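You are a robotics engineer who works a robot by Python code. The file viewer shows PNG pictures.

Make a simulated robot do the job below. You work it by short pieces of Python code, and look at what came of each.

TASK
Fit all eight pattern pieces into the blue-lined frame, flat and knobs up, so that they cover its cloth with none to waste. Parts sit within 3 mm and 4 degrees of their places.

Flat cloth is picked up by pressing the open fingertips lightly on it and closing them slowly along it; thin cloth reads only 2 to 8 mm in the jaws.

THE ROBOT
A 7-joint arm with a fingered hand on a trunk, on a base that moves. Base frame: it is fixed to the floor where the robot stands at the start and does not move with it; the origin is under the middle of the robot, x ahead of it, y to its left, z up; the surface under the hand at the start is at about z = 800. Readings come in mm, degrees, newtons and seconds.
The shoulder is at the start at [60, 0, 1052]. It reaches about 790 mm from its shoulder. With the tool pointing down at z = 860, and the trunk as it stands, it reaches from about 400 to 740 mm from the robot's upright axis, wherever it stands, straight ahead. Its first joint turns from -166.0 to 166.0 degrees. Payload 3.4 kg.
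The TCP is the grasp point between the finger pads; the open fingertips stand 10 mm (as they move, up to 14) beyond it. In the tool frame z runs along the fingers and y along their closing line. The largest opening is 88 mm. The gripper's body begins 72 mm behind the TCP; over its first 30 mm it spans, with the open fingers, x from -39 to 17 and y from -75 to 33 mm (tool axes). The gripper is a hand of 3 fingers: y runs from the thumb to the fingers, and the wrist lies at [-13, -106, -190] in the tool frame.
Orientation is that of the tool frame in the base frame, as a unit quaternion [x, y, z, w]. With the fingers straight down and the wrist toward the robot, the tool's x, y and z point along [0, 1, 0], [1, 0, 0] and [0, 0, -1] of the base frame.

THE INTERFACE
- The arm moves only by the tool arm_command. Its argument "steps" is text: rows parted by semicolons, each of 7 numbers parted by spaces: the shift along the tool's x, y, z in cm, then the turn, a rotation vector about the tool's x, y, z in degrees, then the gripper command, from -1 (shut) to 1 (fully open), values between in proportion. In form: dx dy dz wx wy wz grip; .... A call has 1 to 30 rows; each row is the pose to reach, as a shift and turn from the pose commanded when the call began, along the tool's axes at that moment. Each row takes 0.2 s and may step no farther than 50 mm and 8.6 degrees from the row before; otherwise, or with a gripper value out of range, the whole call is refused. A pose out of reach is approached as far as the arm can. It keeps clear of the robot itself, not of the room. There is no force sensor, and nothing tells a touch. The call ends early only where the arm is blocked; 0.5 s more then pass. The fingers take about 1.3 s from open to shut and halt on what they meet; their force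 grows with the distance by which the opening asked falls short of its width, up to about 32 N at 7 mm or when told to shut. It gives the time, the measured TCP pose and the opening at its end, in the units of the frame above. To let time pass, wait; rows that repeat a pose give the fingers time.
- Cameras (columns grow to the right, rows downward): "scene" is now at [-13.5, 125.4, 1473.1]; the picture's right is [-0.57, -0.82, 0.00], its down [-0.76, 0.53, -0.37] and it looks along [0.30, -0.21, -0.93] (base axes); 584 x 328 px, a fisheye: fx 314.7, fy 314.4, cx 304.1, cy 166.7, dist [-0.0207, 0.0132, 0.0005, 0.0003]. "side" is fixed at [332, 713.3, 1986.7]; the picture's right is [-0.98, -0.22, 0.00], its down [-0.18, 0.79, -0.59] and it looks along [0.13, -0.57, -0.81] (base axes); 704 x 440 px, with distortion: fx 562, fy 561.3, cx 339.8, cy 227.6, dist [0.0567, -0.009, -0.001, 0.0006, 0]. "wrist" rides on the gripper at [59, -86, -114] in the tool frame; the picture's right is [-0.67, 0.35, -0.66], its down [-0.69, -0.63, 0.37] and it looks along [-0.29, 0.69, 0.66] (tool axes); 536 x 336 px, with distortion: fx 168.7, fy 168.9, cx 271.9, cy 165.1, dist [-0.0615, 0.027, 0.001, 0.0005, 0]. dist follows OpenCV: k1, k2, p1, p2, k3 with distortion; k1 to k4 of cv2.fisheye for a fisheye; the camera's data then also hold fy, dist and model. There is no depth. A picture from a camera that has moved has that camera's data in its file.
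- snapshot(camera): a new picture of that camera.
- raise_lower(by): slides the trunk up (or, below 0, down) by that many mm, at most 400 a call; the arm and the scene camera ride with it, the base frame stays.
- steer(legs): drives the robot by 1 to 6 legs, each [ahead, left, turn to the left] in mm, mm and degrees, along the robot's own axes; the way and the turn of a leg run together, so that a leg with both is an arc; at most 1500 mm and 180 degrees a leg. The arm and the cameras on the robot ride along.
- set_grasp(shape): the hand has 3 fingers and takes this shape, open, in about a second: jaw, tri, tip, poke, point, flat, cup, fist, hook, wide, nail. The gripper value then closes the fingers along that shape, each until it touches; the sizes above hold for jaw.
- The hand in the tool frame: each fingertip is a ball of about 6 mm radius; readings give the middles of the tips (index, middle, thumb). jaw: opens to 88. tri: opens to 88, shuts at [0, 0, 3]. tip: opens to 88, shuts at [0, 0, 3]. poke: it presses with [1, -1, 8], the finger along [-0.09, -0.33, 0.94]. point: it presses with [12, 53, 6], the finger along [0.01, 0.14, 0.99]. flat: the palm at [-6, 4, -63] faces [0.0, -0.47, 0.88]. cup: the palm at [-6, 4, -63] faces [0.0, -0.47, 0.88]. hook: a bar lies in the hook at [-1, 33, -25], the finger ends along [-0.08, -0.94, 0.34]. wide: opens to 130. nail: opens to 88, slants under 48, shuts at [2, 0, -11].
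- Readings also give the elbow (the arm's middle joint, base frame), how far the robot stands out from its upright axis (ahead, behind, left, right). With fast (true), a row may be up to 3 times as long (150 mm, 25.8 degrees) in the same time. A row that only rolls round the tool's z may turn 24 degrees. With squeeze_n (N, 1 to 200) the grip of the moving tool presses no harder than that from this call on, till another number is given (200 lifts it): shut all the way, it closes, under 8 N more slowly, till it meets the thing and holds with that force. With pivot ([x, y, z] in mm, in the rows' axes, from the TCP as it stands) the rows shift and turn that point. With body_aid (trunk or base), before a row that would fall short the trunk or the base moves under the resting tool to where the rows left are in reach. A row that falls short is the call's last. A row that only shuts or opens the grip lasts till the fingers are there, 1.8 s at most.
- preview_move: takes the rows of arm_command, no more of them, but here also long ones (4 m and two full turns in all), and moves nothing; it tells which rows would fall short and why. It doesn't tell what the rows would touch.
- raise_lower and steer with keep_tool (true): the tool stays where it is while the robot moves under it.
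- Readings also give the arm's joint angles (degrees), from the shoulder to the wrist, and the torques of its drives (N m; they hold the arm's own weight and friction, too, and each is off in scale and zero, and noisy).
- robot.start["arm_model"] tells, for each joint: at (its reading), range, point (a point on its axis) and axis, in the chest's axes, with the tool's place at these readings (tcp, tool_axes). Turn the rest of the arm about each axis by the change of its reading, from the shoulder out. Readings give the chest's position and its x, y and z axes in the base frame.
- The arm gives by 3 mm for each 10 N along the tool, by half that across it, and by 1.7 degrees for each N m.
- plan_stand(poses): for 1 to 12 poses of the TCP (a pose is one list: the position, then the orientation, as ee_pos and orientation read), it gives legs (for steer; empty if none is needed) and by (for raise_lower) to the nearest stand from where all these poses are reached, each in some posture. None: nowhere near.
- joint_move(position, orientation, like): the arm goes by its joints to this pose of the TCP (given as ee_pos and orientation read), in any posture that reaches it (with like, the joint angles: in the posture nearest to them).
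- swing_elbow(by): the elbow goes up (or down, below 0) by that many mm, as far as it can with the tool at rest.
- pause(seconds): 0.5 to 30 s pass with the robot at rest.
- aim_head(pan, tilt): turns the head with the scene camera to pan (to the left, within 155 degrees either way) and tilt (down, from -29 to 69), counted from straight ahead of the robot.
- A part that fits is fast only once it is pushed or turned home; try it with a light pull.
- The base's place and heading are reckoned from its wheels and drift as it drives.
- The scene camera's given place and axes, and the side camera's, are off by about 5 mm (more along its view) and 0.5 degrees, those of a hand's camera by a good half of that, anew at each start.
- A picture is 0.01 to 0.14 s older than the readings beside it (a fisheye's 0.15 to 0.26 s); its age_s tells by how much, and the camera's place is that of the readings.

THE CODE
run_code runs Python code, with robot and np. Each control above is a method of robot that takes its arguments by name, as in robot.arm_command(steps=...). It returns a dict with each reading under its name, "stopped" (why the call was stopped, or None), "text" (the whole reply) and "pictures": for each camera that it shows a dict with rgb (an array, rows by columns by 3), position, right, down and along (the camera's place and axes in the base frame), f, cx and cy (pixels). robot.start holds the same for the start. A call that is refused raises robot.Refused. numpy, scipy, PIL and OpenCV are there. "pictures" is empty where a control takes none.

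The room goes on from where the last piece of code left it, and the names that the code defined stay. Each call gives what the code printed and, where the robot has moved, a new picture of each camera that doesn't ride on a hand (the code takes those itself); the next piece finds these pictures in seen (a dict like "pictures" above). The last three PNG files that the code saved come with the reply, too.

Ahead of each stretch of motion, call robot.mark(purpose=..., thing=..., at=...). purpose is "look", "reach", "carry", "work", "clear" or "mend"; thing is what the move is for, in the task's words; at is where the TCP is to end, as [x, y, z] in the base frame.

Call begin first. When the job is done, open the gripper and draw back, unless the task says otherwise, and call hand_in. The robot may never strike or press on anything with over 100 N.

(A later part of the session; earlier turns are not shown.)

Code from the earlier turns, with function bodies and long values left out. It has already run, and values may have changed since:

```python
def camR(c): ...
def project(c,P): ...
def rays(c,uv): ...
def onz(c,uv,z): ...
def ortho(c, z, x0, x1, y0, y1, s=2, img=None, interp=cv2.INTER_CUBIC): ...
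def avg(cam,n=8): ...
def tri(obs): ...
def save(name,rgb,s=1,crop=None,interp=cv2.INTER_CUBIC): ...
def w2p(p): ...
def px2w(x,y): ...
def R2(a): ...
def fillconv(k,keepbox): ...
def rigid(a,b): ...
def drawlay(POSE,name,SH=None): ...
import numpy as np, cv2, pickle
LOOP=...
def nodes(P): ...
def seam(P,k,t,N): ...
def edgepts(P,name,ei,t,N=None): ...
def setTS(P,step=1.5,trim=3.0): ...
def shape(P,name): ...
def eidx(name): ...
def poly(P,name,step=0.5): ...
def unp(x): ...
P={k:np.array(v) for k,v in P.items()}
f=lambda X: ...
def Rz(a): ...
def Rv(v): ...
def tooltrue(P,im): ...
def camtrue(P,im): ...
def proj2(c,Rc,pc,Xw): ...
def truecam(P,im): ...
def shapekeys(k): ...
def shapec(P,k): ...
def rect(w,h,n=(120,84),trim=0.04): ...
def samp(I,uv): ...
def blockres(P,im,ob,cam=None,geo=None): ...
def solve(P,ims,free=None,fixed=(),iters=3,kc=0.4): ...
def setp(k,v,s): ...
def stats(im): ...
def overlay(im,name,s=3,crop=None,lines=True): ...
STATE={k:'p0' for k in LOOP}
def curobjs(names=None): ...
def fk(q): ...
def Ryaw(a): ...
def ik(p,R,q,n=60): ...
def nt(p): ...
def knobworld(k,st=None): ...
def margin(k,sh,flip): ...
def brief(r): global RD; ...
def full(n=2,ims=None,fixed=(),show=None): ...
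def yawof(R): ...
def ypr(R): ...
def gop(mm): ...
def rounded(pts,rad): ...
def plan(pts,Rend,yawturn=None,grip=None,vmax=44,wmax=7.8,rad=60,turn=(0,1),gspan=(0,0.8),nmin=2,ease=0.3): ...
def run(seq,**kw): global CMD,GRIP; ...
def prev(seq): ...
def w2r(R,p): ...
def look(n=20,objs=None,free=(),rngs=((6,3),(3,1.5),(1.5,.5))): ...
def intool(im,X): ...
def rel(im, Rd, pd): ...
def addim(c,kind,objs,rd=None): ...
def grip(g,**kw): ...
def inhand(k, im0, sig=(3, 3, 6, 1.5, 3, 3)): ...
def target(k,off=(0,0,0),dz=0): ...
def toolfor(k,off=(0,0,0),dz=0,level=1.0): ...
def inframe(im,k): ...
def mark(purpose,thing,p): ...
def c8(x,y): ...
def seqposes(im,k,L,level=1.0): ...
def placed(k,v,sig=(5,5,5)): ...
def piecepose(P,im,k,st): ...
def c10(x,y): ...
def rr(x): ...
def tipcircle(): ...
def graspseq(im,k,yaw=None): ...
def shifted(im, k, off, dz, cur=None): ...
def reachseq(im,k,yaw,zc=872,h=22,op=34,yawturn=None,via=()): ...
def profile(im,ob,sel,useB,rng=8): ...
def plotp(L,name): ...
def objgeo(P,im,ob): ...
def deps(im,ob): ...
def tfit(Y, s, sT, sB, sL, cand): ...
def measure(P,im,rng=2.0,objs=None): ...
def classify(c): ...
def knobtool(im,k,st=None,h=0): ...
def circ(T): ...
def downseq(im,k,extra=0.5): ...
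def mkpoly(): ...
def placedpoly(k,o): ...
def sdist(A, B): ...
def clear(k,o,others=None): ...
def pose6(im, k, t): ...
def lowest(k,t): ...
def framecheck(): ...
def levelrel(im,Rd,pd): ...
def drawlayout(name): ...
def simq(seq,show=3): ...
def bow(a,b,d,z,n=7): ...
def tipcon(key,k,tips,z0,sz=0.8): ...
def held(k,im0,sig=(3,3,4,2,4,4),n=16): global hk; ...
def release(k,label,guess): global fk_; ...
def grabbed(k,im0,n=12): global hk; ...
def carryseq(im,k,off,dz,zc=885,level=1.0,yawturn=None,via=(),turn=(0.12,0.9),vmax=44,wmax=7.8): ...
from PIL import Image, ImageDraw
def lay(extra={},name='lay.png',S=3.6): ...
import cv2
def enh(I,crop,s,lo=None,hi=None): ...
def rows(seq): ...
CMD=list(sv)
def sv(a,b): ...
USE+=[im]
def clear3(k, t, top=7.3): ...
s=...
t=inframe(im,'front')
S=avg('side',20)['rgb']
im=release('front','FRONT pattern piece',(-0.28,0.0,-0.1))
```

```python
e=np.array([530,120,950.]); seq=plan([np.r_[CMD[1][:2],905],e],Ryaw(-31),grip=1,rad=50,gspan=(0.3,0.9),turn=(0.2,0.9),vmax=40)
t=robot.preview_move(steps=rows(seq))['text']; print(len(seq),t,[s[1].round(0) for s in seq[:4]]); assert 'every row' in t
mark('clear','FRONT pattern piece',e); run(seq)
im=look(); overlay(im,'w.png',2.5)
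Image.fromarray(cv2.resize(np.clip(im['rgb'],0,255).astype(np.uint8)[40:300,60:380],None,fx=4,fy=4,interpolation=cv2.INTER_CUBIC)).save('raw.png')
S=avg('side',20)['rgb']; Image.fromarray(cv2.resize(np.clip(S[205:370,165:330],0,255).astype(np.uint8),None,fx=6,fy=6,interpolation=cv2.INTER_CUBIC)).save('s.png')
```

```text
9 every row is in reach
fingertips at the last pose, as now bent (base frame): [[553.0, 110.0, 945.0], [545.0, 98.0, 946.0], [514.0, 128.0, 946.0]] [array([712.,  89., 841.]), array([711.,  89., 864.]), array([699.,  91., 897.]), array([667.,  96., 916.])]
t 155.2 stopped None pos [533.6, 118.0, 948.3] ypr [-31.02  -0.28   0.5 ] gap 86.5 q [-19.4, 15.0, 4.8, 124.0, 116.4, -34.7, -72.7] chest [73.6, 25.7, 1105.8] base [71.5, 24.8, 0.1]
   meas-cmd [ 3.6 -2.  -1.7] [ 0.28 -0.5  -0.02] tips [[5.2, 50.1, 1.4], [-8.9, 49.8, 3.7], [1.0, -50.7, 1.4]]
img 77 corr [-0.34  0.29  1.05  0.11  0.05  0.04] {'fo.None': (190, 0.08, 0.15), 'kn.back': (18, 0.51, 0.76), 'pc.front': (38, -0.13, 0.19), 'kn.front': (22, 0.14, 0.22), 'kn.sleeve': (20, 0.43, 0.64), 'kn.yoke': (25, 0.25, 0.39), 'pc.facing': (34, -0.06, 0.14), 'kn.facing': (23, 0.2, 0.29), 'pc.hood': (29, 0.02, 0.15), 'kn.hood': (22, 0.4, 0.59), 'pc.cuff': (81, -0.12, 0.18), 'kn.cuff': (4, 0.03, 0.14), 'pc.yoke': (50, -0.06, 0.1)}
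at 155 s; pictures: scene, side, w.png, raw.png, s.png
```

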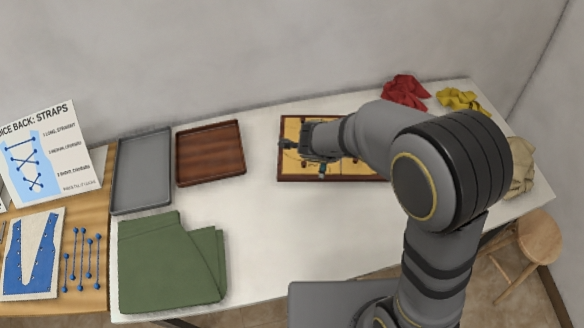

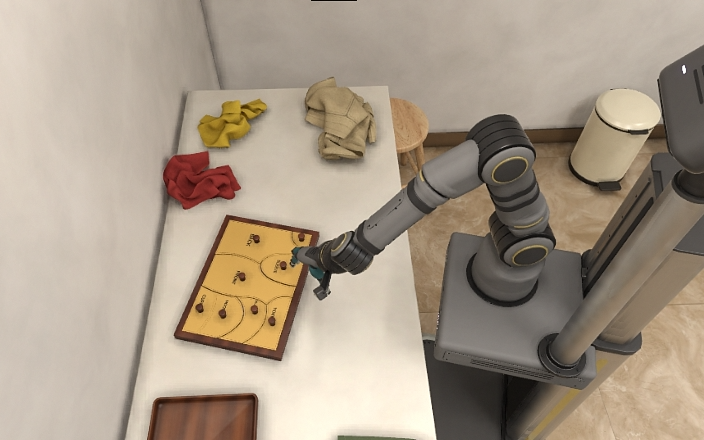

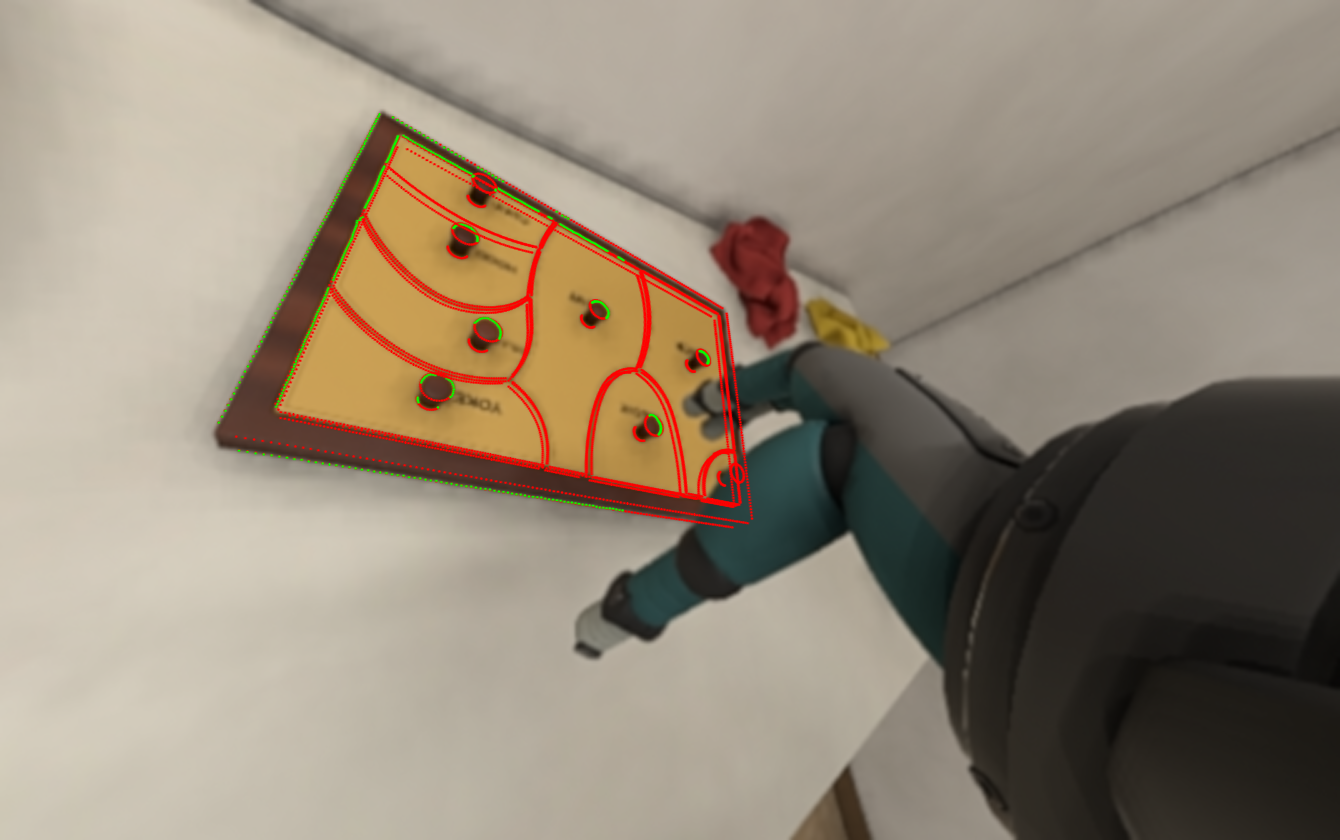

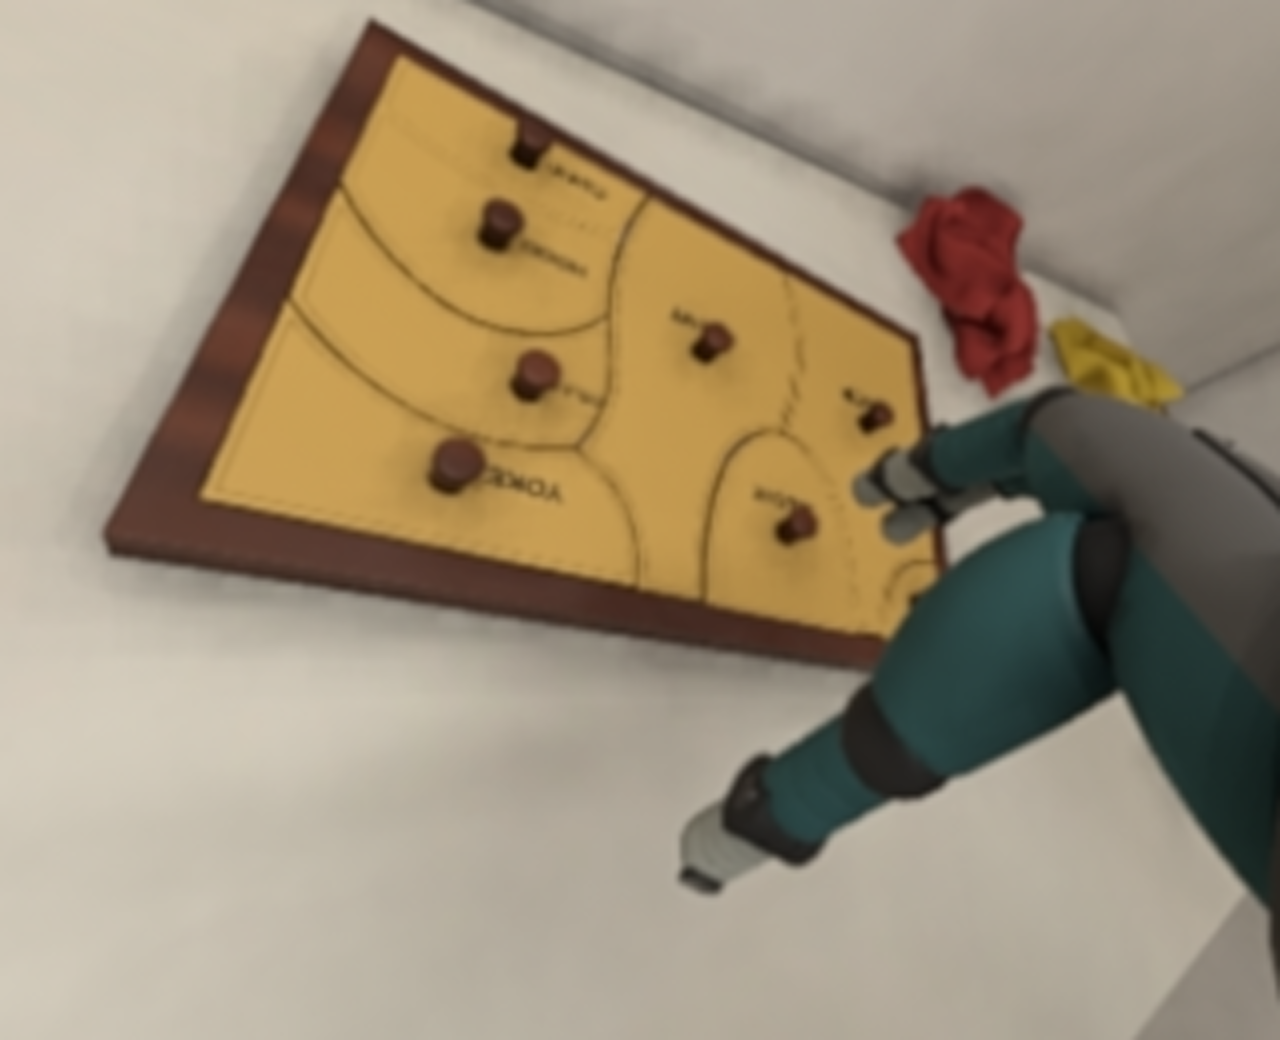

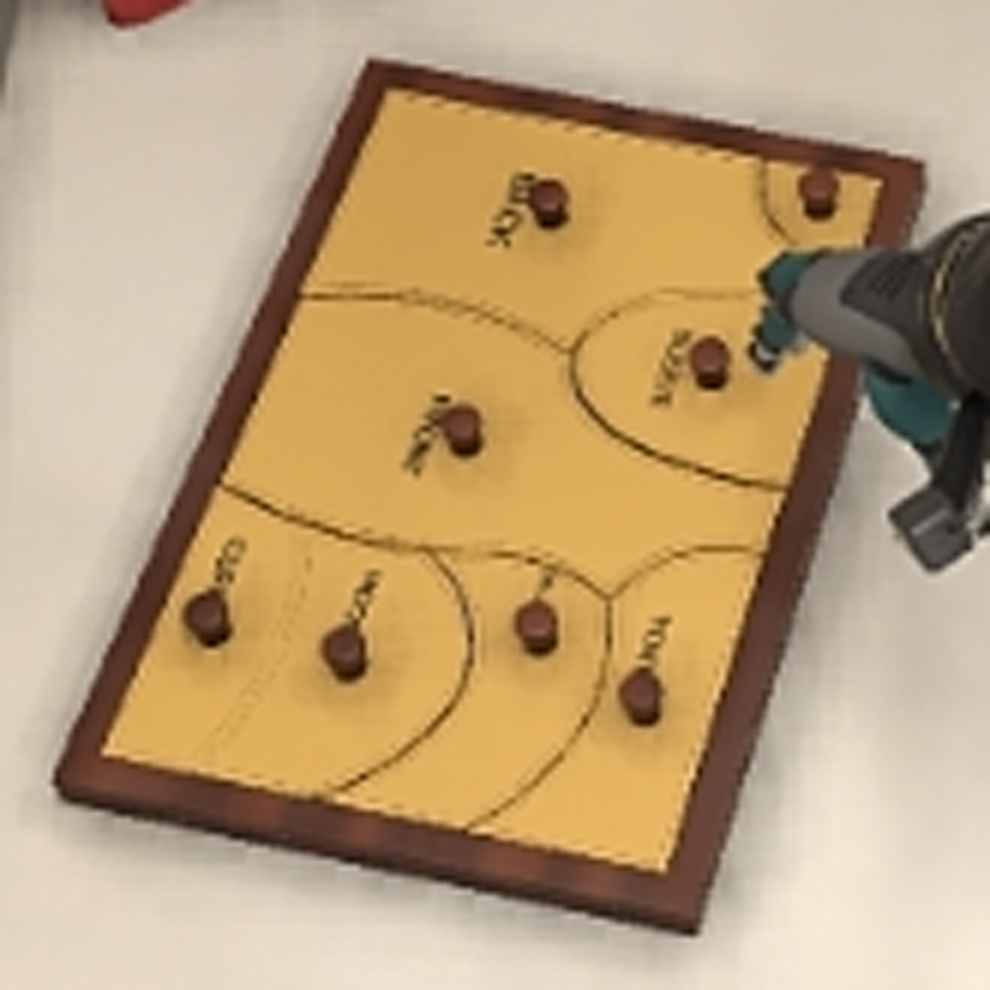

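```python
USE+=[im]; full(2,USE,show=['fr0','WH'])
for k in LOOP:
    o=P[STATE[k]+'_'+k]; print(k,STATE[k],o.round(2),'dist %.2f mm'%np.hypot(o[0],o[1]))
```

```text
fr0 [692.2   82.16  89.53] [0.83 0.93 0.1 ]
WH [320.91 220.84] [0.19 0.14]
back f0 [-0.48 -1.05 -0.  ] dist 1.16 mm
front f0 [ 0.54 -0.11 -0.28] dist 0.55 mm
sleeve f0 [-1.34  0.58  0.21] dist 1.46 mm
gusset f1 [-0.56 -0.24  0.09] dist 0.61 mm
yoke f0 [ 0.27 -0.02  0.3 ] dist 0.27 mm
facing f1 [ 0.22 -1.08  0.54] dist 1.10 mm
hood f0 [ 0.81 -2.04 -0.13] dist 2.20 mm
cuff f0 [ 0.77 -1.09  0.1 ] dist 1.33 mm
at 155 s; pictures: none, as the robot has not moved
```

Request:
hand_in()

```text
Handed in.
```

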